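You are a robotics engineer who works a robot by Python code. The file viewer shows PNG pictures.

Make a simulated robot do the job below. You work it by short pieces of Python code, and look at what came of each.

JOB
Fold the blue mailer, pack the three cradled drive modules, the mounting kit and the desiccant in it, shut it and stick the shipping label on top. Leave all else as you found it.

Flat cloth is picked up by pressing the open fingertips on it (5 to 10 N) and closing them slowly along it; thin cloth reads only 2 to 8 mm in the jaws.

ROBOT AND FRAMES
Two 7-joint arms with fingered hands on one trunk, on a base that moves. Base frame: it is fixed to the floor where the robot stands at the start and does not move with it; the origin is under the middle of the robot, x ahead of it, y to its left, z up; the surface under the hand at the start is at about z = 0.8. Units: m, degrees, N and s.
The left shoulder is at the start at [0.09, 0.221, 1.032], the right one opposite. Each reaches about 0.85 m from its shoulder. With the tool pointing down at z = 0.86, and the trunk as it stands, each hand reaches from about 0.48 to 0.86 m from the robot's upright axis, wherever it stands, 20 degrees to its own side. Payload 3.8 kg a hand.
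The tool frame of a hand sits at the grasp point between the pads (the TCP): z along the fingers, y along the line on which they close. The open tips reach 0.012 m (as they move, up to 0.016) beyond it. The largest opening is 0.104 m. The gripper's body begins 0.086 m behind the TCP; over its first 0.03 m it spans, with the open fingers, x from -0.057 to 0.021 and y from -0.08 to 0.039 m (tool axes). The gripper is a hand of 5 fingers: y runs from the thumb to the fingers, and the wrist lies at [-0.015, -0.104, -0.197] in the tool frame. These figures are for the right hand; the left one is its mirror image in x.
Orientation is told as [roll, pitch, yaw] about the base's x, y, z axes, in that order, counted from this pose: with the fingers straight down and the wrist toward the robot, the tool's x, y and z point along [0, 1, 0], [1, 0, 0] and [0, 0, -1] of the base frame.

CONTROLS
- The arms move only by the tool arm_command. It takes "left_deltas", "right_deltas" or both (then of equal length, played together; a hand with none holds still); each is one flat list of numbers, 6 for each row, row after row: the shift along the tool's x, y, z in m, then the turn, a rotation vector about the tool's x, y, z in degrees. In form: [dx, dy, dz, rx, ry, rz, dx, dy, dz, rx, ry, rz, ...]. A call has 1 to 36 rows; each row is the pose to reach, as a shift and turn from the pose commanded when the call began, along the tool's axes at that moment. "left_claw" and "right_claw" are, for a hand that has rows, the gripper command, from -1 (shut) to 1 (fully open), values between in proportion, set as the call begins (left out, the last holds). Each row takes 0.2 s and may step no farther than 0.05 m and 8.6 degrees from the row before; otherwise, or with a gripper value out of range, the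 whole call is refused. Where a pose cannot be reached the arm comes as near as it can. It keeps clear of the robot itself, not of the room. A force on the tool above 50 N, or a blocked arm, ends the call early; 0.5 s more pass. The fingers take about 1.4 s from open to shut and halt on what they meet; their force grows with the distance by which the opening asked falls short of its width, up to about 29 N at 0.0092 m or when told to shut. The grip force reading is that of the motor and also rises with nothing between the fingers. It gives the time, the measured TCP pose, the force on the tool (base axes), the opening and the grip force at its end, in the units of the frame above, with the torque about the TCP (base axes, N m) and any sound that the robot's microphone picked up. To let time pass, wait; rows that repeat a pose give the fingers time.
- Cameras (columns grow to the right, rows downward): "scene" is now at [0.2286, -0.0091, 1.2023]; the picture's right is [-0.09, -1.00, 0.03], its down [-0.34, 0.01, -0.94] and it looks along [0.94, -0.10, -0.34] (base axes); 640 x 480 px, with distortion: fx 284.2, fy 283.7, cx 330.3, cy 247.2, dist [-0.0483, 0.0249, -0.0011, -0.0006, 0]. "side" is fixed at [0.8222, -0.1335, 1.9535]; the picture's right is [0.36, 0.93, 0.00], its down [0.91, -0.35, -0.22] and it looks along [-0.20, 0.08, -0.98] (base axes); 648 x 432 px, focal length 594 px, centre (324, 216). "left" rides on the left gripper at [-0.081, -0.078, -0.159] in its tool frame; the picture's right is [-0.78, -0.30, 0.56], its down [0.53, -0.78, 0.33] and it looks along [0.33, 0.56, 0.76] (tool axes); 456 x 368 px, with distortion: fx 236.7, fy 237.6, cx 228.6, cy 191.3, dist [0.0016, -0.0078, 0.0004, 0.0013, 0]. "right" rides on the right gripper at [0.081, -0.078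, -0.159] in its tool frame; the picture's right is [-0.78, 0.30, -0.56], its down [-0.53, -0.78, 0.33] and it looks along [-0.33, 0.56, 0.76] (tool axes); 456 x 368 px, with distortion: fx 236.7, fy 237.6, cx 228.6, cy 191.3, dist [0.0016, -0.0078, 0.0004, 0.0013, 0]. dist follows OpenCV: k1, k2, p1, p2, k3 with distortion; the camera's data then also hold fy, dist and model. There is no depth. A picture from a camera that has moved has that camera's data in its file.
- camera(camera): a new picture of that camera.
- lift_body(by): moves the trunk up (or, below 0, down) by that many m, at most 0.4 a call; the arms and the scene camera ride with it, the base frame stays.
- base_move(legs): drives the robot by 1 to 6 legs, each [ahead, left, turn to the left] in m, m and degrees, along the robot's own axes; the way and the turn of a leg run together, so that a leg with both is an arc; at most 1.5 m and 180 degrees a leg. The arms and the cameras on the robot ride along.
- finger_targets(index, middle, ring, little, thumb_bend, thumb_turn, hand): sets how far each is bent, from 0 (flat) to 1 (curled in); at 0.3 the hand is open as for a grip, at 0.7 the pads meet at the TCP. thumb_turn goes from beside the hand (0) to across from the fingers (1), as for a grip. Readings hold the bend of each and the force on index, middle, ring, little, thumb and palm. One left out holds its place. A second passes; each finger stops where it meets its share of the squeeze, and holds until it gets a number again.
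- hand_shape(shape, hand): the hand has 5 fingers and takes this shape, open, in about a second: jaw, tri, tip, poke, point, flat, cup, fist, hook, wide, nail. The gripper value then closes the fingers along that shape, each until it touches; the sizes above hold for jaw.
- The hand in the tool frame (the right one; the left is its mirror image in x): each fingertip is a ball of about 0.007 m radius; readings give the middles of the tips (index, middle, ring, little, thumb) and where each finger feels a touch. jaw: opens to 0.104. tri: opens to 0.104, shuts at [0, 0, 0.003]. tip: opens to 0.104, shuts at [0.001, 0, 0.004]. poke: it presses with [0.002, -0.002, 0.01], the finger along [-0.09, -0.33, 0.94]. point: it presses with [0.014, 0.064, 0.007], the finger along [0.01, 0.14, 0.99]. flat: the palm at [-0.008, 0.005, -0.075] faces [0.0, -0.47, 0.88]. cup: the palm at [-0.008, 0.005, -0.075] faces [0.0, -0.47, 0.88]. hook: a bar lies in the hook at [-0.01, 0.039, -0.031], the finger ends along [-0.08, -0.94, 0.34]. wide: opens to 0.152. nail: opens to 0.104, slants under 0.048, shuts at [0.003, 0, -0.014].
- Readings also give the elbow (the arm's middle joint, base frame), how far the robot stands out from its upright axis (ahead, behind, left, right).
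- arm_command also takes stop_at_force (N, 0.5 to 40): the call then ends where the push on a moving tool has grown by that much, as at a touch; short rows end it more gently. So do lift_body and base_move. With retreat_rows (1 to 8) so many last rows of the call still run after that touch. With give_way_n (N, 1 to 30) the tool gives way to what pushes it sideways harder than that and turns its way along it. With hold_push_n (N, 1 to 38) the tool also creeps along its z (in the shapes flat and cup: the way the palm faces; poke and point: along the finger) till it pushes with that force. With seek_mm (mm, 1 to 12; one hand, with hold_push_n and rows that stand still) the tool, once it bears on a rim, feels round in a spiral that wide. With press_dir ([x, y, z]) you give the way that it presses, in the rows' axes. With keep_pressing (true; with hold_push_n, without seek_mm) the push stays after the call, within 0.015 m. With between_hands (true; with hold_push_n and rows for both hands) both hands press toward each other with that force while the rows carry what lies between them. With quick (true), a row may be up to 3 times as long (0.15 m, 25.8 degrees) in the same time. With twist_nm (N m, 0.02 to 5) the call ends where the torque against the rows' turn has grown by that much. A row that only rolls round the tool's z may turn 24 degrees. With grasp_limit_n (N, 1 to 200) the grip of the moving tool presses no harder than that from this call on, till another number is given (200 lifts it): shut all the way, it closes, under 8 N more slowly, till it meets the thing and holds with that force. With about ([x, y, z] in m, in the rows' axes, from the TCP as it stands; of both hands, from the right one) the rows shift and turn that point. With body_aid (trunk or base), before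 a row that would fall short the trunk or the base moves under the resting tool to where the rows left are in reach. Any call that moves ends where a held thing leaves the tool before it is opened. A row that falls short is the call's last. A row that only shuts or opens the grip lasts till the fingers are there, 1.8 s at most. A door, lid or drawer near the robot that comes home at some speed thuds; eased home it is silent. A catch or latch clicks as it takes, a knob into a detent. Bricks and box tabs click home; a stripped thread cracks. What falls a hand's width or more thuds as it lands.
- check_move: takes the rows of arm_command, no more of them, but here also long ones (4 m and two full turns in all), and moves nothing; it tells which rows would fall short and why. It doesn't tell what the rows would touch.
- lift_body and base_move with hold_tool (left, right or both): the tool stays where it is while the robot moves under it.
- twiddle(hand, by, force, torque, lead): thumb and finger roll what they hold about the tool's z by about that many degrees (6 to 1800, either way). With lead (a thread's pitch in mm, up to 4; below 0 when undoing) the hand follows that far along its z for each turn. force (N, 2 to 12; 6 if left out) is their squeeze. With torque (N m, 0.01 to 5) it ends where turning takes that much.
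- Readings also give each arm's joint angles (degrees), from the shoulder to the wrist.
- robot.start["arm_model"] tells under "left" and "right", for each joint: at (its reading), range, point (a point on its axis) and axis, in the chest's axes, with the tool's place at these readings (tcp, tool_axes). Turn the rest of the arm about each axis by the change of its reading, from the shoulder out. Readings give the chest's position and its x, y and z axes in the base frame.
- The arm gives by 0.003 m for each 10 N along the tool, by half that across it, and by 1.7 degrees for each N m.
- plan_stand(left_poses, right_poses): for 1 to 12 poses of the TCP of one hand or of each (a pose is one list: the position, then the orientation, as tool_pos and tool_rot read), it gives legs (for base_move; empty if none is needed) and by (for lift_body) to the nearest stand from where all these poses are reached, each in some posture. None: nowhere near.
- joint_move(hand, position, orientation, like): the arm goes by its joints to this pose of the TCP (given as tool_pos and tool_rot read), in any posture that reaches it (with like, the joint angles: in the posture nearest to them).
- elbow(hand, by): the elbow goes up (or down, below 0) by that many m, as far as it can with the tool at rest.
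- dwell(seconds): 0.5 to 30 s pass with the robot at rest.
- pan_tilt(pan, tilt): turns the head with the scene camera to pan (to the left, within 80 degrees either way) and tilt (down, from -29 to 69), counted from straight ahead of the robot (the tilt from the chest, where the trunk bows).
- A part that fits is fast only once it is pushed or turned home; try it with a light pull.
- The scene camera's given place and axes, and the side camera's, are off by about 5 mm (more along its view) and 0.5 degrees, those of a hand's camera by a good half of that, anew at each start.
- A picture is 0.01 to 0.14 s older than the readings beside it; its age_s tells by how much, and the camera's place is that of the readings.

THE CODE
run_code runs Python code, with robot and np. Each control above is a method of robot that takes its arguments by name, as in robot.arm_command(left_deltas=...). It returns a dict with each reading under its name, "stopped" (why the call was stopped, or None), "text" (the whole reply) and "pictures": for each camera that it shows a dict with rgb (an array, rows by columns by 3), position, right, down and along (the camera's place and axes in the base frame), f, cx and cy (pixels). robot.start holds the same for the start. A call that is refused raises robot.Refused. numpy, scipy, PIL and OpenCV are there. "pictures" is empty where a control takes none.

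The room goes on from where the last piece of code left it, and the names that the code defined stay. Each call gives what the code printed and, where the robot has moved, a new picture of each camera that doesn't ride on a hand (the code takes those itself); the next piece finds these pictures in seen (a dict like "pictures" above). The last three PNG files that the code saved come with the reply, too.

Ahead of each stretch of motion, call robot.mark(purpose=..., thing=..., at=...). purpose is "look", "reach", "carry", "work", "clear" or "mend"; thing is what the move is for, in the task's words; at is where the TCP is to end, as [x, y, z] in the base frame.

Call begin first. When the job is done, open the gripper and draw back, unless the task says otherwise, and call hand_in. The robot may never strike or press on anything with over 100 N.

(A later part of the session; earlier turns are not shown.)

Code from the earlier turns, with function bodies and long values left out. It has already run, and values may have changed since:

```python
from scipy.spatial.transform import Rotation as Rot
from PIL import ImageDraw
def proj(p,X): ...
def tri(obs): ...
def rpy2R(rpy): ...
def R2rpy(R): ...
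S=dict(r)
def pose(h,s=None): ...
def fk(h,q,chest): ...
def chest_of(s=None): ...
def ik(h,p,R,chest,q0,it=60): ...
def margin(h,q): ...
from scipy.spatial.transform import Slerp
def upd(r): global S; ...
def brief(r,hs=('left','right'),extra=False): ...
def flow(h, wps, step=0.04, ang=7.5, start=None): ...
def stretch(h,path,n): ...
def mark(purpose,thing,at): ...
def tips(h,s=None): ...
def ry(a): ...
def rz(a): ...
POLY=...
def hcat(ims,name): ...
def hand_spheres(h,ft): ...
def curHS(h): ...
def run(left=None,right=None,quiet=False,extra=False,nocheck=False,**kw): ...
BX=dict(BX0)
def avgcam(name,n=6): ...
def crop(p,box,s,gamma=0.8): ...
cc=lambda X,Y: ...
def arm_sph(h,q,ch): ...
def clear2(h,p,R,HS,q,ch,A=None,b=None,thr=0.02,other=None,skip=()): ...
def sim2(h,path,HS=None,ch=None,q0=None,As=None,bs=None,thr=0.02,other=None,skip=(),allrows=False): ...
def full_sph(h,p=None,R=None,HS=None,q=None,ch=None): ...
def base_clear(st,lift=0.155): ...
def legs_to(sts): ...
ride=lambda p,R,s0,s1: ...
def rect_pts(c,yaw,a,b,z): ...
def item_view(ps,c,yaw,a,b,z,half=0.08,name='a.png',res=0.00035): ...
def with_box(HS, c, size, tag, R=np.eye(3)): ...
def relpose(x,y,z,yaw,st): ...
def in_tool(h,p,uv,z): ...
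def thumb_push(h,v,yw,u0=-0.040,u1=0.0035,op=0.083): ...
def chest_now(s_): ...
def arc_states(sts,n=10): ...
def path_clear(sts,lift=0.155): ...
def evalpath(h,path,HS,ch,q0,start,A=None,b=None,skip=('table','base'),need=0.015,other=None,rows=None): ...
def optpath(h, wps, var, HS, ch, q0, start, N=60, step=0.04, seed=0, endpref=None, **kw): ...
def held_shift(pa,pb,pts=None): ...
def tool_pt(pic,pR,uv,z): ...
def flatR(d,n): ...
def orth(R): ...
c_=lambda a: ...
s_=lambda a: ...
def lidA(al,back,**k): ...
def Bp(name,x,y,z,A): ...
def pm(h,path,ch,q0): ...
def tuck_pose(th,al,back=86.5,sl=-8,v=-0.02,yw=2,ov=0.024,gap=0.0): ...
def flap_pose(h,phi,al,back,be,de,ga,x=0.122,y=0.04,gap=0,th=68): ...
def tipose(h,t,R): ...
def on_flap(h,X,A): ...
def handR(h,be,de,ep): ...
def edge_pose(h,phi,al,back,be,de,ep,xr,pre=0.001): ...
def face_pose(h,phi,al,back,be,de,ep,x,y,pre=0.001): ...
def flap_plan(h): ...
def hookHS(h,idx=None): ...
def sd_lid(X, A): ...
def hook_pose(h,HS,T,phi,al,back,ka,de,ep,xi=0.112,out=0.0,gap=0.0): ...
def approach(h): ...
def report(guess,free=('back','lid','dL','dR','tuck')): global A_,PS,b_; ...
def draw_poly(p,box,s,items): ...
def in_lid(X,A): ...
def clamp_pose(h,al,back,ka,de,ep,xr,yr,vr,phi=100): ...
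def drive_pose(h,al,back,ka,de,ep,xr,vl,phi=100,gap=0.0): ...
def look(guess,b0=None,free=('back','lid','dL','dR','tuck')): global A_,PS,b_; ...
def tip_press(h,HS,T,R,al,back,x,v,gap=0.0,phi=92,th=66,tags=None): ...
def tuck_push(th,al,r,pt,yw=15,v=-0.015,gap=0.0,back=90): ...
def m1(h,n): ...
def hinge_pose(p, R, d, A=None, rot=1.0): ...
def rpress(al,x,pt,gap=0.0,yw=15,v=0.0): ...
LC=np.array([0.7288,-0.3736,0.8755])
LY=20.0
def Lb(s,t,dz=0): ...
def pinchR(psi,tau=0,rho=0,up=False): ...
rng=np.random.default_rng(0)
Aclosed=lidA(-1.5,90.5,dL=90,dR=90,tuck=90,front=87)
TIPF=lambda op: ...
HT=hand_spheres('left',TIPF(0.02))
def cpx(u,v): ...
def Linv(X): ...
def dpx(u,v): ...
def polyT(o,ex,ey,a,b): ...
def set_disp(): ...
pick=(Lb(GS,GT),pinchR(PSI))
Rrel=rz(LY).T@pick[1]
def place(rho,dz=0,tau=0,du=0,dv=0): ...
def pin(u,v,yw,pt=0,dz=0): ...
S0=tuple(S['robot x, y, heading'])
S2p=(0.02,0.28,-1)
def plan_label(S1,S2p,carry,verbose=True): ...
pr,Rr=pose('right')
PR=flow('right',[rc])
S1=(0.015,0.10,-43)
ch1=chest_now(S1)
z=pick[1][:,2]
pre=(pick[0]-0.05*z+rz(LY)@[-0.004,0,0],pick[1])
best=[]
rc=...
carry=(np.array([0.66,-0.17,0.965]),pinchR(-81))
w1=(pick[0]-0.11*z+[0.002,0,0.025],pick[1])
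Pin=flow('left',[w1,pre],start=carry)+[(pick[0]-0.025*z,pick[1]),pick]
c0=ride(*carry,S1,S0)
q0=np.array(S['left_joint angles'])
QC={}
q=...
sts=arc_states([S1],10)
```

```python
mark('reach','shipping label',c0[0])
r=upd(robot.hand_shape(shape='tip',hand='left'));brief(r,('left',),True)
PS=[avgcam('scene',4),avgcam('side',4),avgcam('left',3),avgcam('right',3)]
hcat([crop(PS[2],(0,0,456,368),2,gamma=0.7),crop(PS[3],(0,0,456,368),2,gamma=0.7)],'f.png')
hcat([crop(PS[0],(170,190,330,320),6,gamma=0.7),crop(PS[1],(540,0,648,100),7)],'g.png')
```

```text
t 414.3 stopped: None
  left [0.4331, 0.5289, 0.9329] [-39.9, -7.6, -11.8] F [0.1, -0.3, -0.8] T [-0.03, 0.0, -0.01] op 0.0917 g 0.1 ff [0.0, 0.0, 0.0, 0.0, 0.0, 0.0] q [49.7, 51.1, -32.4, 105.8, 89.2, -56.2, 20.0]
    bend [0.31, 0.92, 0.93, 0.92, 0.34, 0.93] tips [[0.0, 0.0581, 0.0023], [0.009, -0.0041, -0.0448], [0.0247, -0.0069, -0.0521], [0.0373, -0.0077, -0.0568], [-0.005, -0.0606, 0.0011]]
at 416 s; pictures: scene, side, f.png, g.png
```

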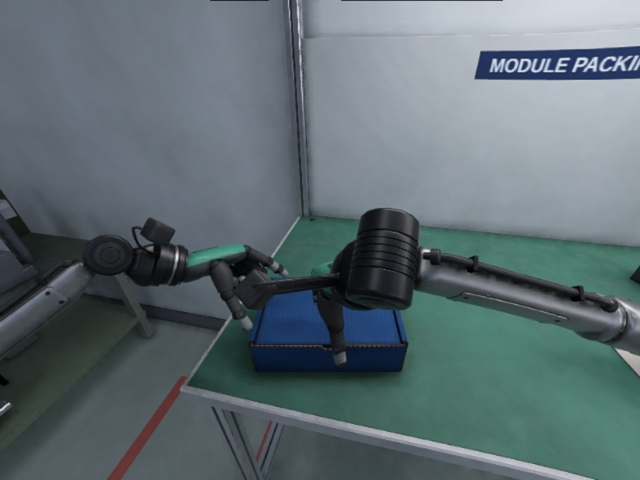

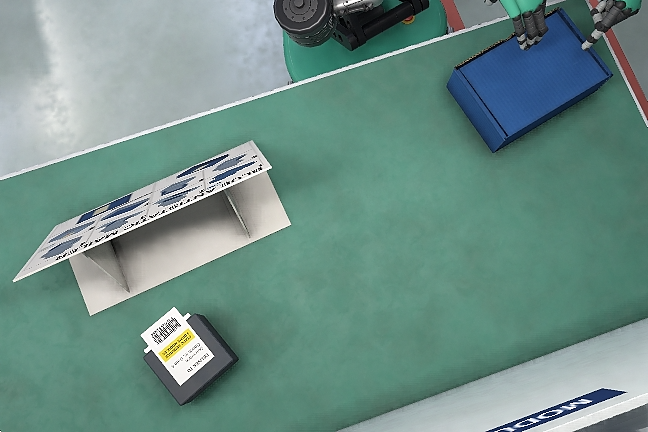

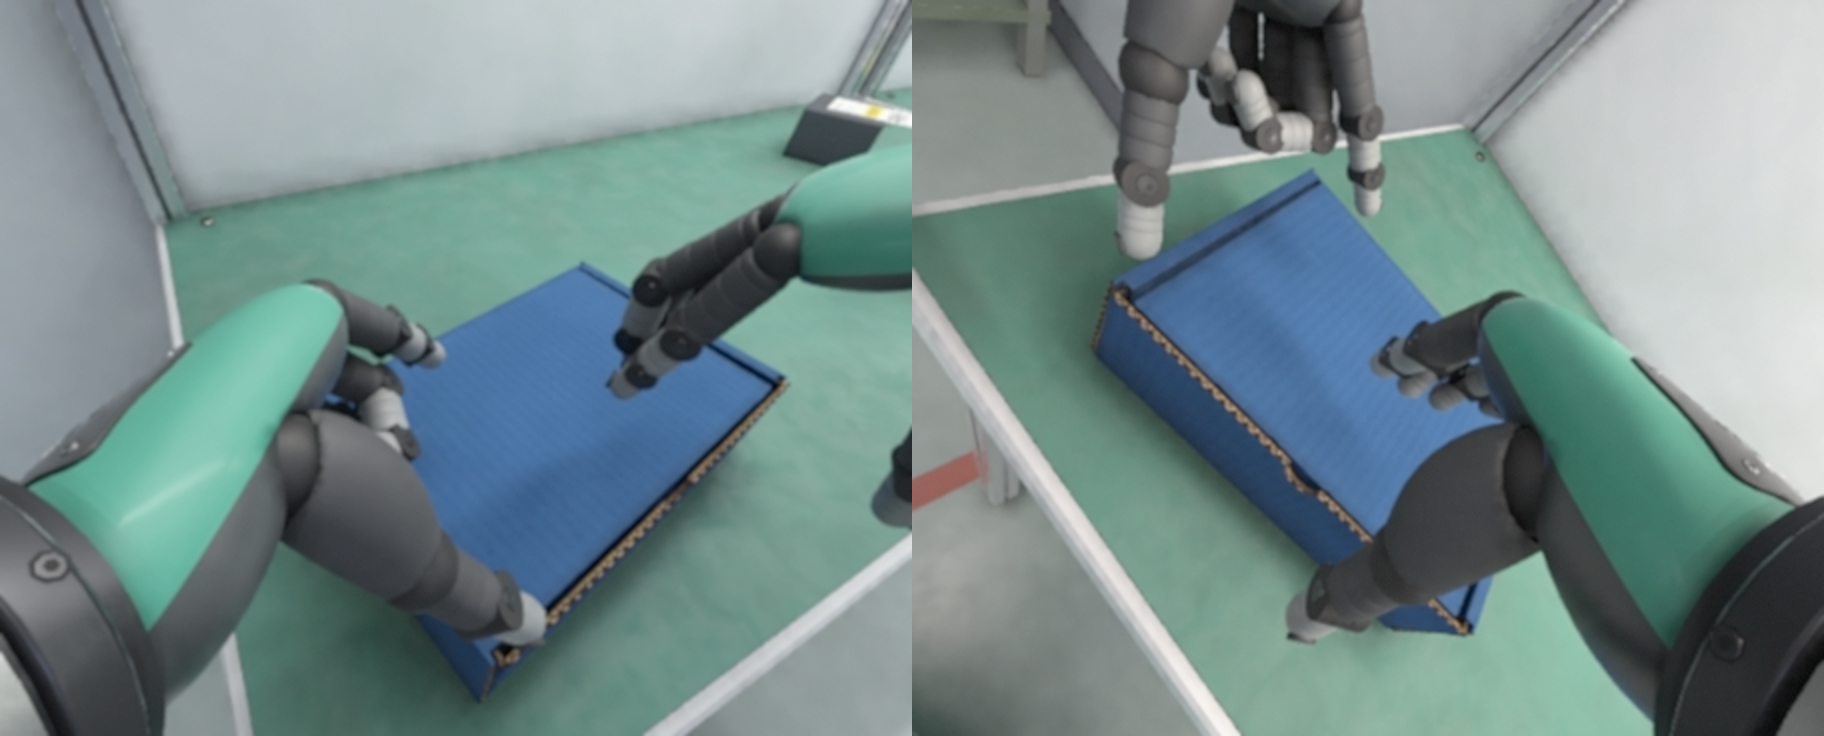

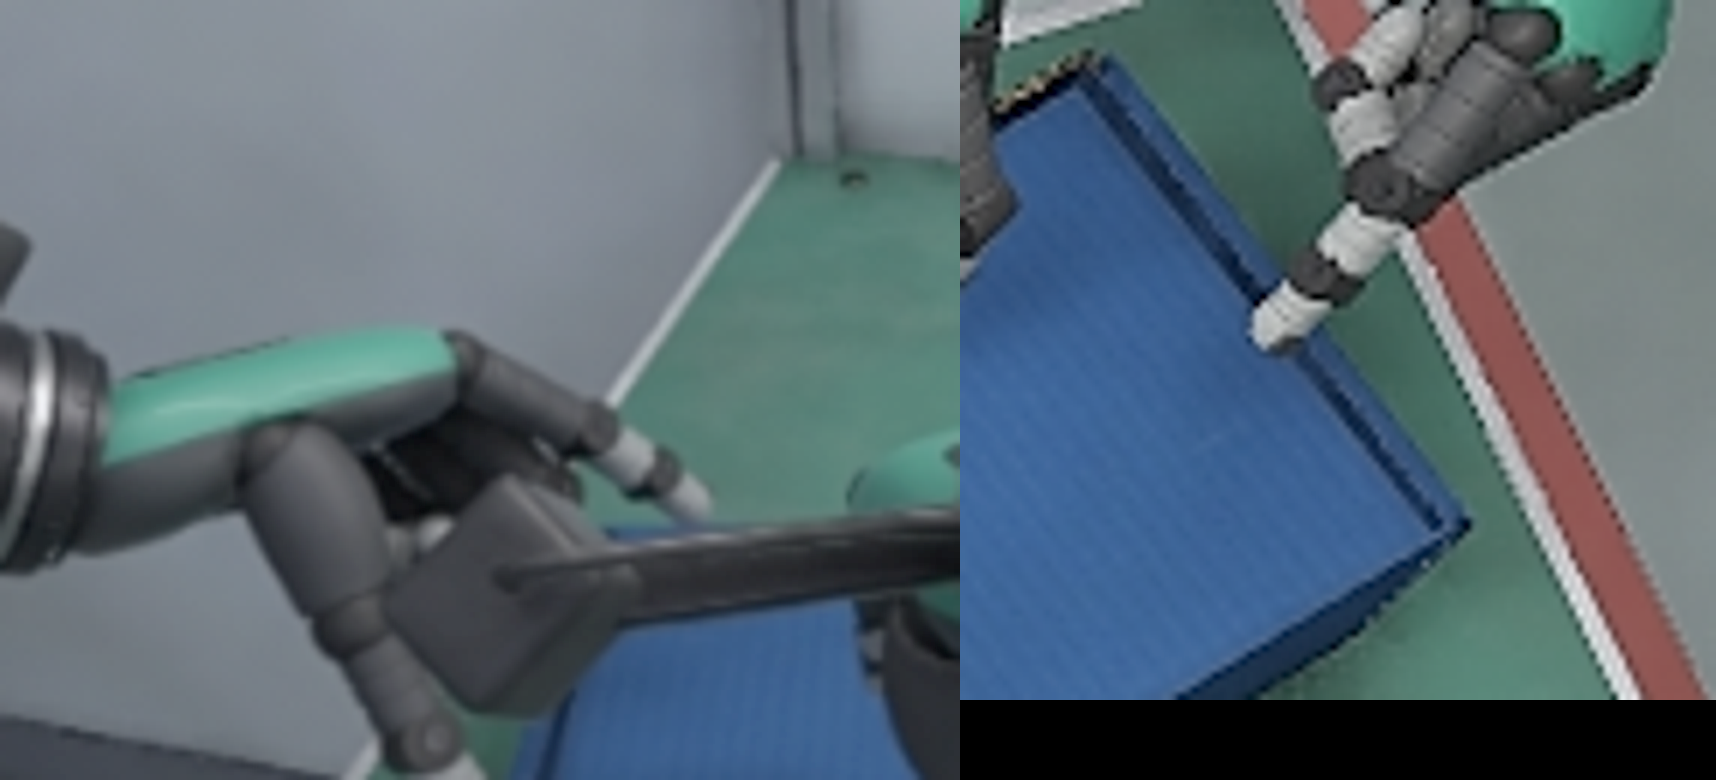

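```python
def rp(u,v): return np.array([[(u-912)/2-0.25,v/2-0.25]])
def sp(u,v): return np.array([[170+u/6-0.42,190+v/6-0.42]])
def dp(u,v): return np.array([[540+(u-960)/7-0.43,v/7-0.43]])
pl,Rl=pose('left')
for nm,obs in[('tip',[(PS[3],rp(1369,203)),(PS[0],sp(695,500)),(PS[1],dp(1278,322))]),('iDIP',[(PS[3],rp(1366,177)),(PS[0],sp(660,472)),(PS[1],dp(1325,275))]),('iPIP',[(PS[3],rp(1361,122)),(PS[0],sp(592,428)),(PS[1],dp(1380,190))]),('iMCP',[(PS[3],rp(1345,12)),(PS[0],sp(465,355)),(PS[1],dp(1525,35))]),('mDIP',[(PS[3],rp(1268,133)),(PS[1],dp(1340,85))])]:
    X,e=tri(obs);print(nm,(Rl.T@(X-pl)).round(4),np.round(e,4))
def tipF(op): 
    f=op/0.104;return np.array([[-0.001+0.001*f,0.007+0.051*f,0.004-0.002*f],[0.009,-0.0041,-0.0448],[0.0247,-0.0069,-0.0521],[0.0373,-0.0077,-0.0568],[-0.001-0.004*f,-0.008-0.052*f,0.004-0.003*f]])
HT=hand_spheres('left',tipF(0.02))
for t in('index1','index2','index3','middle1','middle2','middle3'):print(t,HT[0][HT[2]==t][[0,-1]].round(3).tolist())
GS,GT=0.0095,0.011;PSI=-81
pick=(Lb(GS,GT),pinchR(PSI));z=pick[1][:,2];Rrel=rz(LY).T@pick[1]
carry=(np.array([0.66,-0.17,0.965]),rz(LY)@ry(-14)@Rrel)
pre=(pick[0]-0.05*z+rz(LY)@[-0.004,0,0],pick[1]);w1=(pick[0]-0.11*z+[0.002,0,0.025],rz(LY)@ry(-6)@Rrel)
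Pin=flow('left',[w1,pre],start=carry)+[(pick[0]-0.025*z,pick[1]),pick]
q,e=ik('left',*pick,ch1,np.array([79,26,-70,52,92,-37,150.]));print(q.round())
for p,R in Pin[::-1]+[carry]: q,e=ik('left',p,R,ch1,q)
qc=q.copy();print('carry',qc.round());c0=ride(*carry,S1,S0);q0=np.array(S['left_joint angles'])
P1=[fk('left',q0+(qc-q0)*t,chest_of())[:2] for t in np.linspace(0,1,18)[1:]]
q,w=sim2('left',P1,HT,As=Aclosed,thr=0.03);print(q.round())
```

```text
tip [-0.002   0.0585  0.0004] [0.0005 0.0002 0.0007]
iDIP [-0.0035  0.0546 -0.0141] [0.0015 0.0009 0.0016]
iPIP [-0.009   0.0449 -0.0383] [0.0007 0.0012 0.001 ]
iMCP [-0.0114  0.0304 -0.0797] [0.0026 0.0006 0.0025]
mDIP [ 0.0044  0.0031 -0.0332] [0. 0.]
index1 [[-0.009, 0.033, -0.07], [-0.005, 0.039, -0.031]]
index2 [[-0.005, 0.039, -0.031], [-0.002, 0.031, -0.008]]
index3 [[-0.002, 0.031, -0.008], [-0.001, 0.017, 0.004]]
middle1 [[0.011, 0.034, -0.071], [0.01, 0.028, -0.031]]
middle2 [[0.01, 0.028, -0.031], [0.009, 0.003, -0.028]]
middle3 [[0.009, 0.003, -0.028], [0.009, -0.004, -0.045]]
[ 80.  28. -72.  55.  89. -35. 157.]
carry [ 66.  68. -53. 105.  72. -45. 170.]
l 16 [0.516 0.685 0.965] e0 j7:9 el [0.02 0.8  0.97] 
[ 44.  54. -23. 105.  63. -59. 163.]
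at 416 s; pictures: none, as the robot has not moved
```

```python
R00=rz(LY).T@pinchR(PSI);RLr=lambda a:rz(LY)@ry(a)@R00
pick=(Lb(GS,GT),RLr(5));Rrel=R00
carry=(np.array([0.66,-0.17,0.965]),RLr(18))
pre=(pick[0]-0.05*z+rz(LY)@[-0.004,0,0],pick[1]);w1=(pick[0]-0.11*z+[0.002,0,0.025],RLr(10))
Pin=flow('left',[w1,pre],start=carry)+[(pick[0]-0.025*z,pick[1]),pick]
q,e=ik('left',*pick,ch1,np.array([79,26,-66,52,92,-37,150.]));print(q.round())
for p,R in Pin[::-1]+[carry]: q,e=ik('left',p,R,ch1,q)
qc=q.copy();print('carry',qc.round());c0=ride(*carry,S1,S0)
P1=[fk('left',q0+(qc-q0)*t,chest_of())[:2] for t in np.linspace(0,1,17)[1:]]
q,w=sim2('left',P1,HT,As=Aclosed,thr=0.03);print(q.round());qc2=q.copy()
print('steps',max(np.degrees(Rot.from_matrix(a[1].T@b[1]).magnitude()) for a,b in zip([pose('left')]+P1,P1)))
q,w=sim2('left',Pin,HT,ch=ch1,q0=qc2,As=Aclosed,thr=0.02,allrows=True);print(q.round())
c2=ride(*carry,S1,S2p);q,w=sim2('left',flow('left',[place(28,0.03),place(28)],start=c2),HT,ch=chest_now(S2p),q0=qc2,As=Aclosed);print(q.round())
rc=(pr+rz(S0[2])@np.array([-0.035,-0.05,0.09]),rz(S0[2])@rpy2R([8,1,40]))
PR=stretch(flow('right',[(pr+np.array([-0.008,-0.012,0.045]),None),rc],step=0.02),len(P1)) if False else None
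```

```text
[ 78.  27. -67.  53.  92. -37. 154.]
carry [ 68.  68. -56.  94. 112. -44. 160.]
l 15 [0.516 0.685 0.965] e0 j7:8 el [0.02 0.81 0.99] 
[ 49.  58. -28.  94.  97. -55. 164.]
steps 10.152876346298394
l 0 [ 0.659 -0.195  0.941] e0 j7:9 el [0.47 0.28 0.97] elbow-sR:16 elbow-tR:16 elbow-iR:19
l 1 [ 0.659 -0.223  0.92 ] e0 j7:9 el [0.47 0.26 0.97] 
l 2 [ 0.659 -0.253  0.902] e0 j7:10 el [0.47 0.23 0.96] 
l 3 [ 0.66  -0.284  0.887] e0 j7:11 el [0.47 0.2  0.96] wrist-board:43
l 4 [ 0.663 -0.316  0.876] e0 j7:13 el [0.47 0.17 0.96] wrist-board:44 index3-disp:19 index3-dfront:16 index3-dleft:16
l 5 [ 0.67  -0.34   0.876] e0 j7:16 el [0.46 0.14 0.96] wrist-board:49 index3-disp:15 index2-dfront:8 index2-dleft:8 index3-bar:8
l 6 [ 0.674 -0.364  0.876] e0 j7:20 el [0.46 0.11 0.97] forearm-board:41 middle3-disp:17 index1-dfront:4 index1-dleft:4 middle2-bar:10
[ 70.  22. -45.  53.  75. -46. 152.]
l 8 [0.447 0.437 0.931] e0 j6:28 el [0.17 0.76 0.98] index1-lid:3
[ 31.  64. -21. 106. 129. -87. 131.]
at 416 s; pictures: none, as the robot has not moved
```

```python
Rc=fk('left',qc+np.array([0,0,0,0,0,0,-22.]),ch1)[1];carry=(np.array([0.66,-0.165,0.975]),Rc)
sl=Slerp([0,1],Rot.from_matrix([Rc,pick[1]]));w1=(pick[0]-0.115*z+[0.004,0,0.03],sl(0.65).as_matrix())
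Pin=flow('left',[w1,pre],start=carry)+[(pick[0]-0.025*z,pick[1]),pick]
q,e=ik('left',*pick,ch1,np.array([82,28,-76,52,98,-35,150.]));print(q.round())
for p,R in Pin[::-1]+[carry]: q,e=ik('left',p,R,ch1,q)
qc3=q.copy();print('carry',qc3.round());c0=ride(*carry,S1,S0);print(c0[0],R2rpy(c0[1]))
for t in np.linspace(0,1,9):
    qq=q0+(qc3-q0)*t;p,R=fk('left',qq,chest_of())[:2];o=clear2('left',p,R,curHS('left'),qq,chest_of(),Aclosed,BX,0.05,full_sph('right'));print('  ',p.round(3),{k:(str(v[0]),round(v[1]*1000)) for k,v in o.items() if k in('lid','table','sL') or 'OTH' in k})
HO=curHS('left');sts=arc_states([S1],12)
sim2('left',[ride(*c0,S0,s) for s in sts],HO,ch=[chest_now(s) for s in sts],q0=qc3,As=Aclosed,thr=0.035)
q,w=sim2('left',Pin,HT,ch=ch1,q0=qc3,As=Aclosed,thr=0.025,allrows=True);print(q.round())
PR=flow('right',[(pr+np.array([-0.008,-0.012,0.045]),Slerp([0,1],Rot.from_matrix([Rr,rc[1]]))(0.4).as_matrix()),rc],step=0.03);q,w=sim2('right',PR,As=Aclosed)
sim2('right',[ride(*rc,S0,s) for s in sts],ch=[chest_now(s) for s in sts],q0=q,As=Aclosed,thr=0.04);path_clear([S1],0.07)
```

```text
[ 82.  28. -75.  53.  99. -34. 153.]
carry [ 75.  69. -64.  92. 118. -43. 134.]
[0.5117 0.6882 0.975 ] [-169.8165   84.609   -29.6245]
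   [0.433 0.531 0.933] {'sL': ('thumb3', 40), 'lid': ('thumb3', 44)}
   [0.438 0.533 0.94 ] {'lid': ('index3', 50)}
   [0.446 0.54  0.948] {'lid': ('index3', 47)}
   [0.456 0.551 0.955] {'sL': ('index3', 43), 'lid': ('index3', 43)}
   [0.468 0.568 0.962] {'sL': ('index3', 39), 'lid': ('index3', 43)}
   [0.481 0.591 0.968] {'sL': ('index3', 45)}
   [0.494 0.619 0.972] {}
   [0.504 0.652 0.974] {}
   [0.512 0.688 0.975] {}
l 11 [ 0.66  -0.165  0.975] e0 j7:38 el [0.49 0.32 1.06] 
l 0 [ 0.66  -0.191  0.949] e0 j7:33 el [0.49 0.3  1.05] 
l 1 [ 0.66  -0.219  0.926] e0 j7:26 el [0.5  0.28 1.04] 
l 2 [ 0.66  -0.25   0.906] e0 j7:19 el [0.5  0.25 1.03] wrist-board:55
l 3 [ 0.661 -0.282  0.889] e0 j7:14 el [0.5  0.22 1.03] wrist-board:45
l 4 [ 0.663 -0.316  0.876] e0 j7:11 el [0.5  0.18 1.02] wrist-board:44 index3-disp:19 index3-dfront:16 index3-dleft:16 index3-bar:20
l 5 [ 0.67  -0.34   0.876] e0 j7:15 el [0.49 0.15 1.02] wrist-board:49 index3-disp:15 index2-dfront:8 index2-dleft:8 index3-bar:8
l 6 [ 0.674 -0.364  0.876] e0 j7:19 el [0.48 0.12 1.02] forearm-board:42 middle3-disp:17 index1-dfront:4 index1-dleft:4 middle2-bar:10
[ 82.  28. -75.  53.  99. -34. 153.]
r 3 [0.363 0.36  1.027] e0 j4:23 el [ 0.27 -0.03  1.07] 
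r 7 [ 0.389 -0.048  1.027] e0 j4:23 el [ 0.09 -0.31  1.07] little3-board:63
r 8 [ 0.374 -0.098  1.027] e0 j4:23 el [ 0.05 -0.34  1.07] ring3-board:64
r 11 [ 0.308 -0.239  1.027] e0 j4:23 el [-0.06 -0.4   1.07] 
leg clearance 0.183, knee to table edge 0.064
at 416 s; pictures: none, as the robot has not moved
```

```python
mark('clear','blue mailer',rc[0])
run(right=PR)
mark('reach','shipping label',c0[0])
r=upd(robot.joint_move(hand='left',position=[float(x) for x in c0[0]],orientation=[float(x) for x in R2rpy(c0[1])],like=[float(x) for x in qc3]));brief(r,('left',))
p,R=pose('left');print('err',(p-c0[0]).round(4),np.degrees(Rot.from_matrix(R.T@c0[1]).magnitude()))
sts=arc_states([S1],12);Snow=tuple(S['robot x, y, heading'])
q,w=sim2('left',[ride(p,R,Snow,s) for s in sts],HO,ch=[chest_now(s) for s in sts],As=Aclosed,thr=0.035)
q,w2=sim2('right',[ride(*pose('right'),Snow,s) for s in sts],ch=[chest_now(s) for s in sts],As=Aclosed,thr=0.03)
if min(w,w2)>0.02:
    mark('reach','shipping label',carry[0])
    r=upd(robot.base_move(legs=legs_to([S1])));brief(r);print(S['robot x, y, heading'])
    PS=[avgcam('scene',4),avgcam('side',4),avgcam('left',4)]
    crop(PS[2],(0,0,456,368),3,gamma=0.8).save('f.png')
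```

```text
t 417.2 stopped: None
  > right joints allow a turn about the tool's z of: [170.0, -180.0]
  right [0.3614, 0.3585, 1.0299] [8.5, 1.0, 50.4] F [-0.9, -0.5, -1.3] T [0.04, -0.01, 0.02] op 0.0967 g 0.0 ff [0.1, 0.0, 0.0, 0.1, 0.1, 0.0] q [86.6, 46.0, -52.6, 121.8, 82.2, -83.6, 34.2]
t 420.5 stopped: None
  left [0.5123, 0.6879, 0.9742] [-170.1, 84.5, -30.0] F [0.0, 0.6, 0.7] T [-0.01, 0.0, 0.03] op 0.0913 g 0.1 ff [0.1, 0.1, 0.0, 0.1, 0.1, 0.0] q [70.5, 68.5, -59.1, 92.0, 116.2, -44.0, 134.2]
err [ 0.0006 -0.0003 -0.0008] 0.1459457398814555
l 11 [ 0.66  -0.166  0.974] e0 j7:38 el [0.48 0.32 1.05] 
r 11 [ 0.305 -0.239  1.03 ] e0 j4:23 el [-0.06 -0.4   1.07] 
t 423.5 stopped: None
  left [0.6596, -0.1656, 0.9744] [-170.3, 84.6, -84.2] F [0.2, 0.5, -0.3] T [0.03, 0.01, 0.02] op 0.0913 g 0.1 ff [0.0, 0.0, 0.0, 0.0, 0.0, 0.1] q [70.5, 68.5, -59.1, 92.0, 116.2, -44.1, 134.2]
  right [0.3043, -0.2375, 1.0279] [8.5, 1.2, -3.9] F [-1.0, 0.5, 0.6] T [0.0, 0.01, 0.0] op 0.0967 g 0.0 ff [0.0, 0.1, 0.0, 0.0, 0.1, 0.0] q [86.4, 46.0, -52.7, 121.7, 82.1, -83.6, 34.3]
[0.0201, 0.1013, -43.9]
Traceback (most recent call last):
  File "code261", line 12, in <module>
    PS=[avgcam('scene',4),avgcam('side',4),avgcam('left',4)]
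        ~~~~~~^^^^^^^^^^^
  File "code116", line 3, in avgcam
    ps=[cam(name) for _ in range(n)];p=dict(ps[-1]);p['rgb']=np.mean([np.asarray(q['rgb'],float) for q in ps],0).round().astype(np.uint8);return p
        ~~~^^^^^^
  File "code14", line 3, in cam
    r=robot.camera(camera=name);upd({k:v for k,v in r.items() if k not in('text','stopped')});p=r['pictures'][name];q=corr(p,CC[name]);q['name']=name;return q
                                                                                                                      ~~~~^^^^^^^^^^^^
  File "code10", line 26, in corr
    q=dict(p);R=Rc(p);q['position']=p['position']+R.T@c[:3]
                ~~^^^
TypeError: 'numpy.ndarray' object is not callable
at 424 s; pictures: scene, side
```

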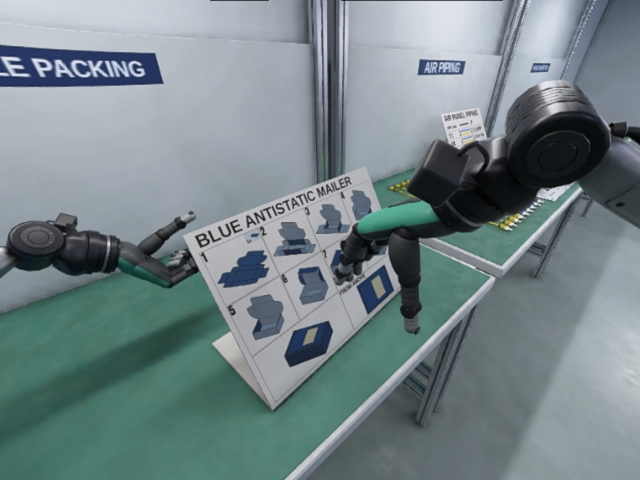

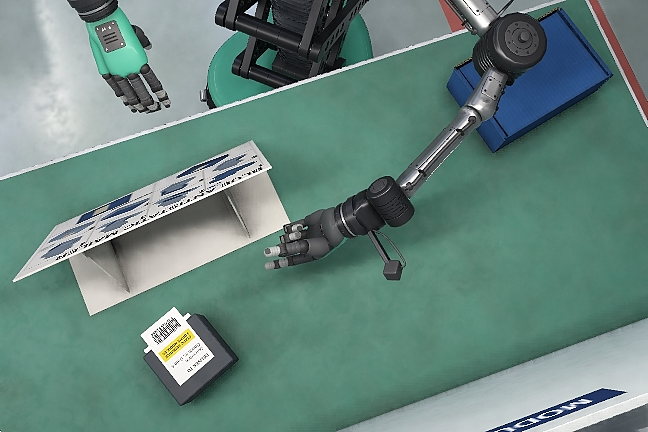

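```python
Rcarry=Rc
def Rc(p): return np.array([p['right'],p['down'],p['along']],float)
PS=[avgcam('scene',4),avgcam('side',4),avgcam('left',4),avgcam('right',4)]
def lab_outline(): return [np.array([Lb(0,0),Lb(0.115,0),Lb(0.115,0.0766),Lb(0,0.0766),Lb(0,0)]),np.array([Lb(0.032,-0.019,-0.0045),Lb(0.141,-0.019,-0.0045),Lb(0.141,0.098,-0.0045),Lb(0.032,0.098,-0.0045),Lb(0.032,-0.019,-0.0045),Lb(0.032,-0.019,-0.075),Lb(0.141,-0.019,-0.075),Lb(0.141,-0.019,-0.0045)])]
def dots(p,lines,box,k,gamma=0.8,col=(255,0,0)):
    I=crop(p,box,k,gamma=gamma);D=ImageDraw.Draw(I)
    for L in lines:
        for a,b in zip(L[:-1],L[1:]):
            for uv in proj(p,a+(b-a)*np.linspace(0,1,12)[:,None]):
                u,v=(uv[0]+0.5-box[0])*k,(uv[1]+0.5-box[1])*k;D.ellipse([u-1,v-1,u+1,v+1],fill=col)
    return I
dots(PS[2],lab_outline(),(0,0,456,368),3).save('f.png')
crop(PS[3],(0,0,456,368),3,gamma=0.9).save('g.png')
```

```text
at 427 s; pictures: f.png, g.png
```

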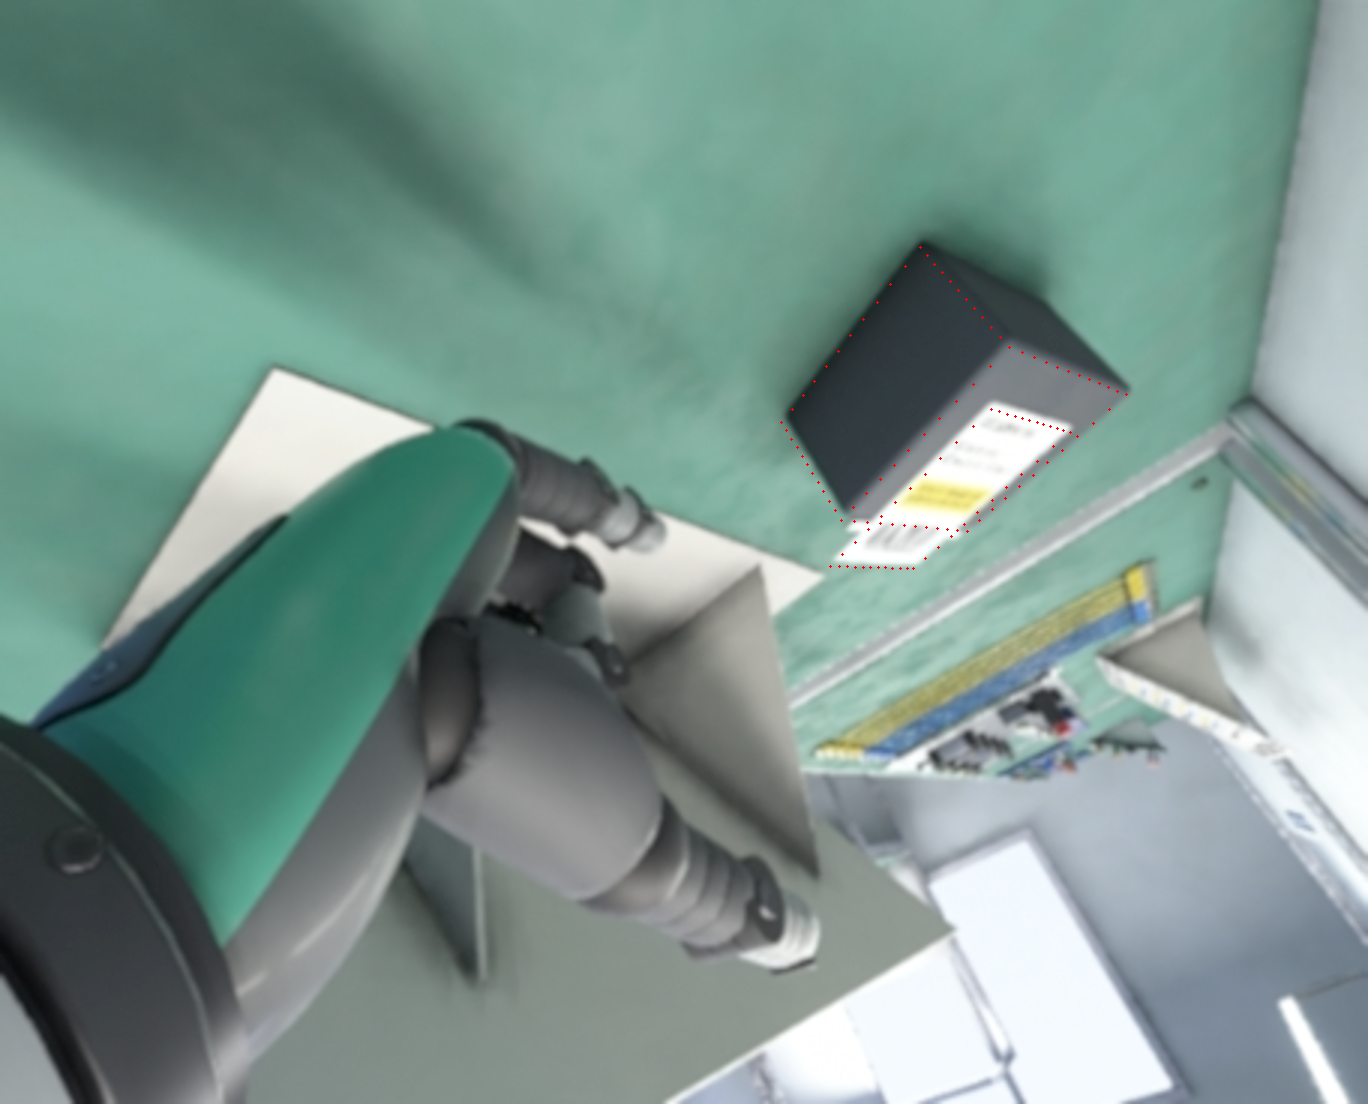

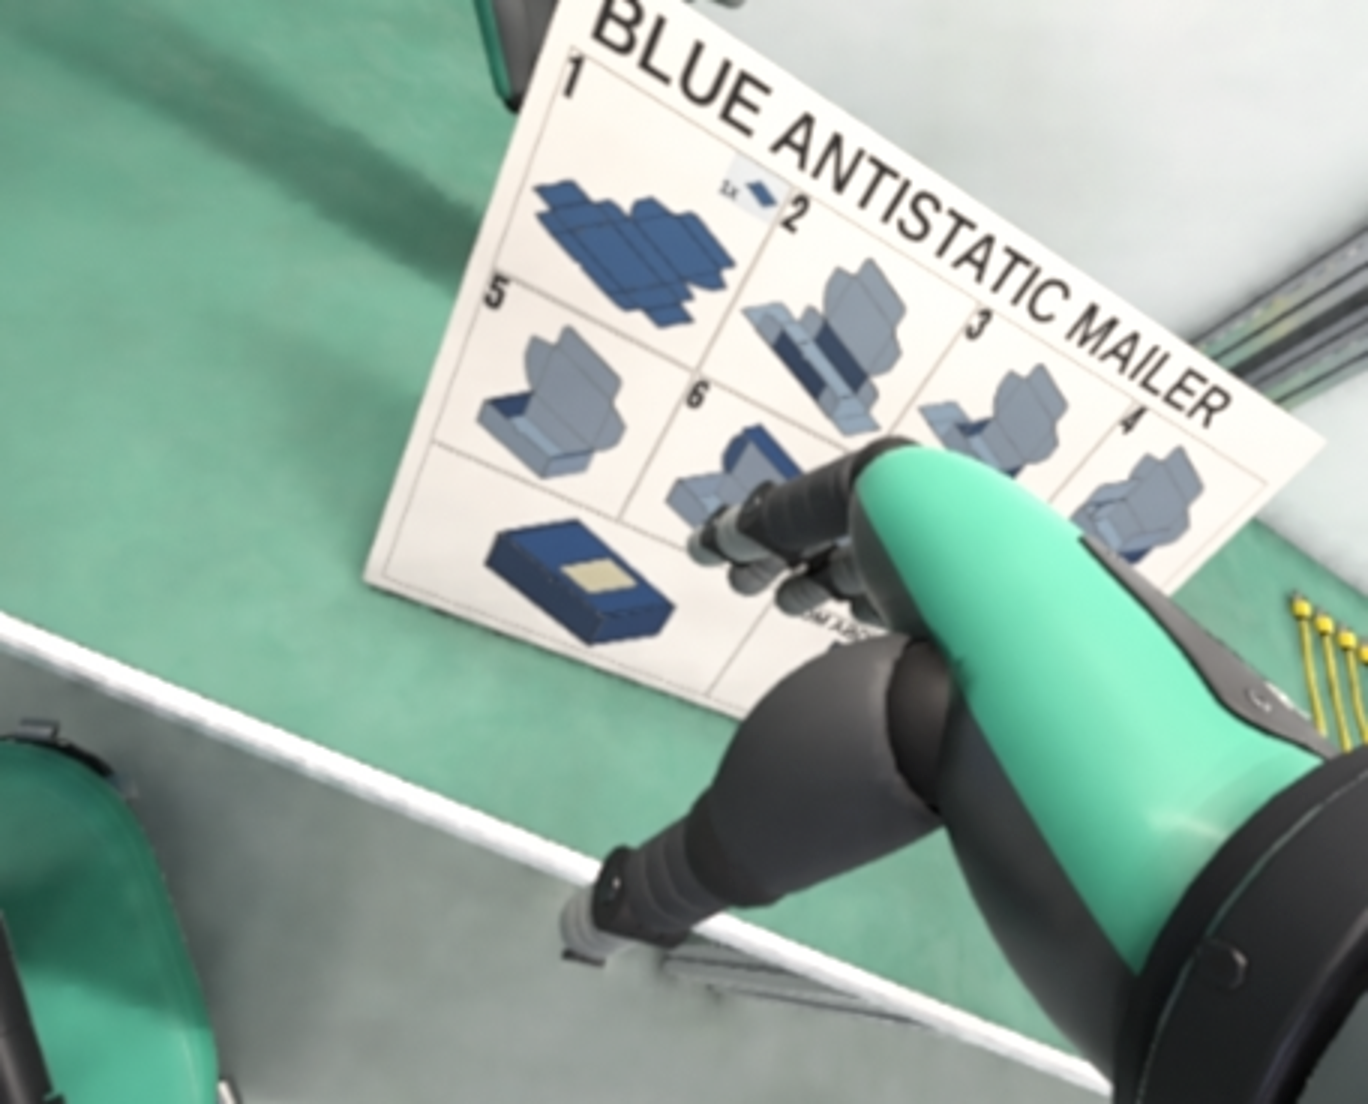

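```python
pC_=PS[2];LC[2]=0.873;set_disp()
pick=(Lb(GS,GT),RLr(5));pre=(pick[0]-0.045*z+rz(LY)@[-0.003,0,0],rz(-3)@pick[1])
w1=(pick[0]-0.115*z+[0.008,0,0.035],rz(-3)@sl(0.65).as_matrix())
Pa=flow('left',[w1,pre],step=0.027)
q,w=sim2('left',Pa,hand_spheres('left',tipF(0.04)),As=Aclosed,thr=0.025,allrows=True)
if w>0.008:
    mark('reach','shipping label',pre[0])
    run(left=Pa,left_claw=2*0.028/0.104-1,extra=True)
    PS=[avgcam('scene',4),avgcam('side',6),avgcam('left',6)]
    dots(PS[2],lab_outline(),(150,60,400,300),5).save('f.png');crop(PS[1],(130,230,330,400),6).save('g.png')
```

```text
l 0 [ 0.661 -0.185  0.956] e0 j7:35 el [0.49 0.31 1.04] 
l 1 [ 0.663 -0.206  0.939] e0 j7:32 el [0.49 0.29 1.04] 
l 2 [ 0.664 -0.227  0.923] e0 j7:29 el [0.5  0.27 1.03] 
l 3 [ 0.664 -0.249  0.909] e0 j7:27 el [0.5  0.24 1.02] 
l 4 [ 0.664 -0.273  0.896] e0 j7:24 el [0.5  0.22 1.02] 
l 5 [ 0.664 -0.296  0.884] e0 j7:22 el [0.5  0.2  1.01] 
l 6 [ 0.664 -0.321  0.873] e0 j7:20 el [0.49 0.17 1.01] index1-table:17 index3-disp:24 index3-dfront:14 index3-dleft:14 index3-bar:23
t 429.1 stopped: None
  > left joints allow a turn about the tool's z of: [90.0, -50.0]
  left [0.6647, -0.3214, 0.8728] [101.9, 85.1, -162.1] F [-0.1, -0.1, -0.3] T [0.03, 0.02, 0.01] op 0.0284 g 0.0 ff [0.1, 0.0, 0.1, 0.0, 0.1, 0.0] q [75.9, 37.1, -69.1, 64.9, 96.4, -36.5, 152.7]
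    bend [0.61, 0.93, 0.95, 0.96, 0.6, 1.0] tips [[-0.0003, 0.0187, 0.0033], [0.0097, -0.0038, -0.0471], [0.0249, -0.0077, -0.0546], [0.036, -0.0086, -0.0622], [-0.0001, -0.0209, 0.0035]]
at 429 s; pictures: scene, side, f.png, g.png
```

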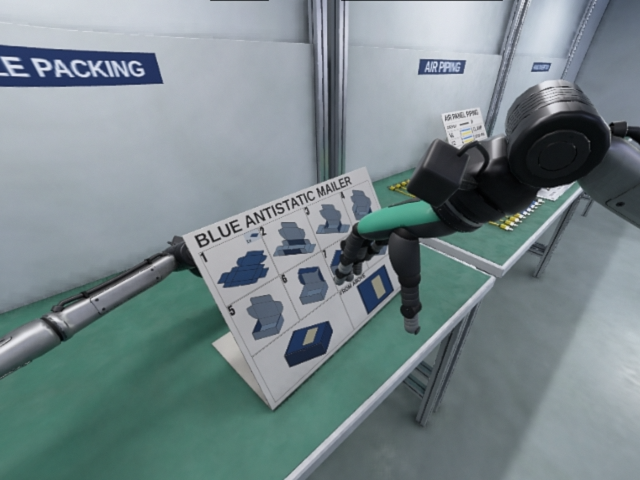

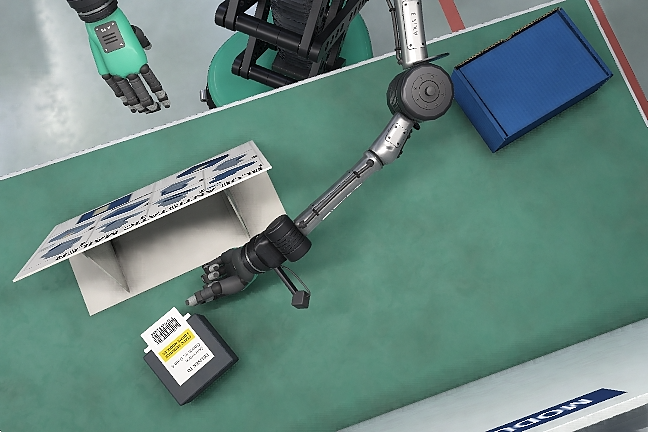

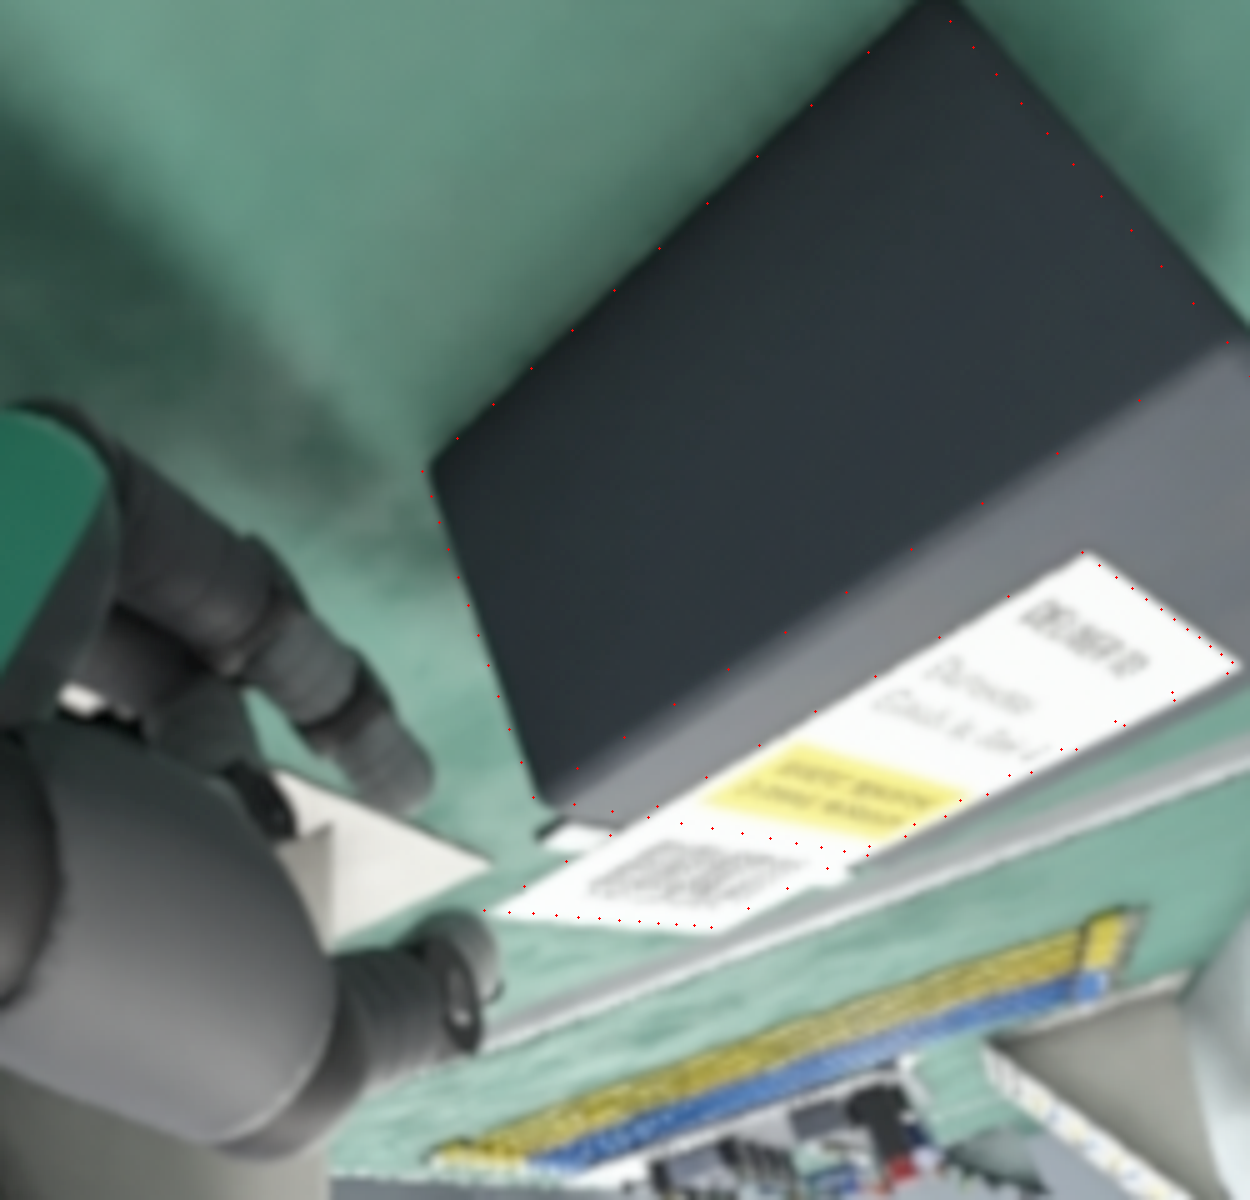

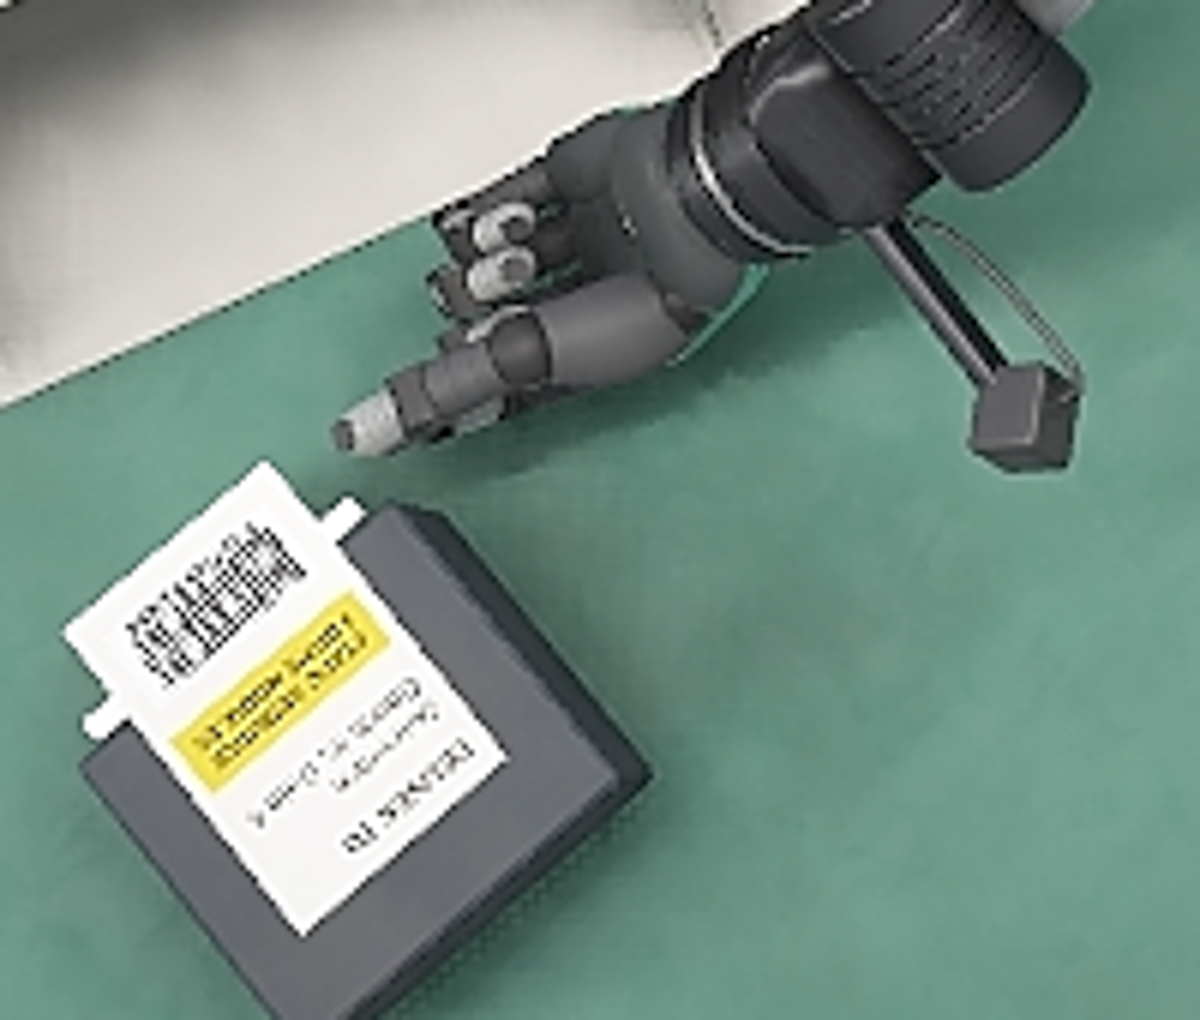

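```python
def lp(u,v): return np.array([[150+u/5-0.5,60+v/5-0.5]])
def sp2(u,v): return np.array([[130+u/6-0.5,230+v/6-0.5]])
Cs=[]
for nm,a,b in[('NL',(495,912),(265,460)),('NR',(715,932),(62,632)),('FL',(1087,550),(510,760)),('FR',(1243,662),(302,937))]:
    X,e=tri([(PS[2],lp(*a)),(PS[1],sp2(*b))]);Cs.append(X);print(nm,X.round(4),Linv(X),np.round(e,4))
tl=tips('left');print('tips in label frame',Linv(tl[[0,4]]))
print('thumb in side',(proj(PS[1],tl[4])[0]+0.5-[130,230])*6,'index/thumb in left',(proj(PS[2],tl[[0,4]])+0.5-[150,60])*5)
```

```text
NL [ 0.6617 -0.3594  0.8733] [[-0.0007  0.002   0.0003]] [0.001 0.001]
NR [ 0.6876 -0.4308  0.8739] [[-0.0008  0.078   0.0009]] [0.0004 0.0004]
FL [ 0.7703 -0.319   0.8726] [[ 0.1151  0.0012 -0.0004]] [0.0003 0.0003]
FR [ 0.7967 -0.3914  0.8734] [[0.1152 0.0783 0.0004]] [0.001 0.001]
tips in label frame [[ 0.013  -0.0295 -0.0188]
 [ 0.0162 -0.0292  0.0207]]
thumb in side [367.1617 432.4209] index/thumb in left [[389.9105 767.4984]
 [466.4023 983.9539]]
at 429 s; pictures: none, as the robot has not moved
```

```python
LC=np.mean(Cs,0);LC[2]=0.8734;print(LC);set_disp()
GS,GT=0.011,0.0145;pick=(Lb(GS,GT),RLr(4))
Pb=flow('left',[(pick[0]-0.022*z+rz(LY)@[-0.002,0,0],rz(-1)@pick[1]),pick],step=0.014)
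q,w=sim2('left',Pb,hand_spheres('left',tipF(0.026)),As=Aclosed,thr=0.012,allrows=True)
mark('reach','shipping label',pick[0])
run(left=Pb,stop_at_force=4)
print('tips',Linv(tips('left')[[0,4]]))
PS=[avgcam('side',6),avgcam('left',6)]
dots(PS[1],lab_outline(),(150,60,456,320),4).save('f.png');crop(PS[0],(130,230,330,400),6).save('g.png')
```

```text
[ 0.729  -0.3752  0.8734]
l 0 [ 0.668 -0.333  0.873] e0 j7:19 el [0.49 0.16 1.01] index3-dfront:10 index3-dleft:10
l 1 [ 0.671 -0.345  0.873] e0 j7:18 el [0.49 0.14 1.01] index2-dfront:6 index2-dleft:6 index3-bar:11
l 2 [ 0.674 -0.357  0.873] e0 j7:19 el [0.48 0.13 1.01] index2-dfront:4 index2-dleft:4 index3-bar:12
l 3 [ 0.677 -0.369  0.873] e0 j7:20 el [0.48 0.11 1.01] forearm-board:39 index1-dfront:1 index1-dleft:1 middle2-bar:7
t 431.4 stopped: None
  > left joints allow a turn about the tool's z of: [20.0, -20.0]
  left [0.6792, -0.3702, 0.875] [101.4, 85.7, -159.7] F [-0.2, 0.1, 0.9] T [-0.02, -0.02, -0.02] op 0.0268 g 0.0 ff [0.1, 0.0, 0.0, 0.1, 0.1, 0.0] q [80.4, 25.7, -71.1, 49.3, 96.8, -35.7, 151.3]
tips [[ 0.0108  0.0205 -0.0198]
 [ 0.0136  0.0197  0.0233]]
at 431 s; pictures: scene, side, f.png, g.png
```

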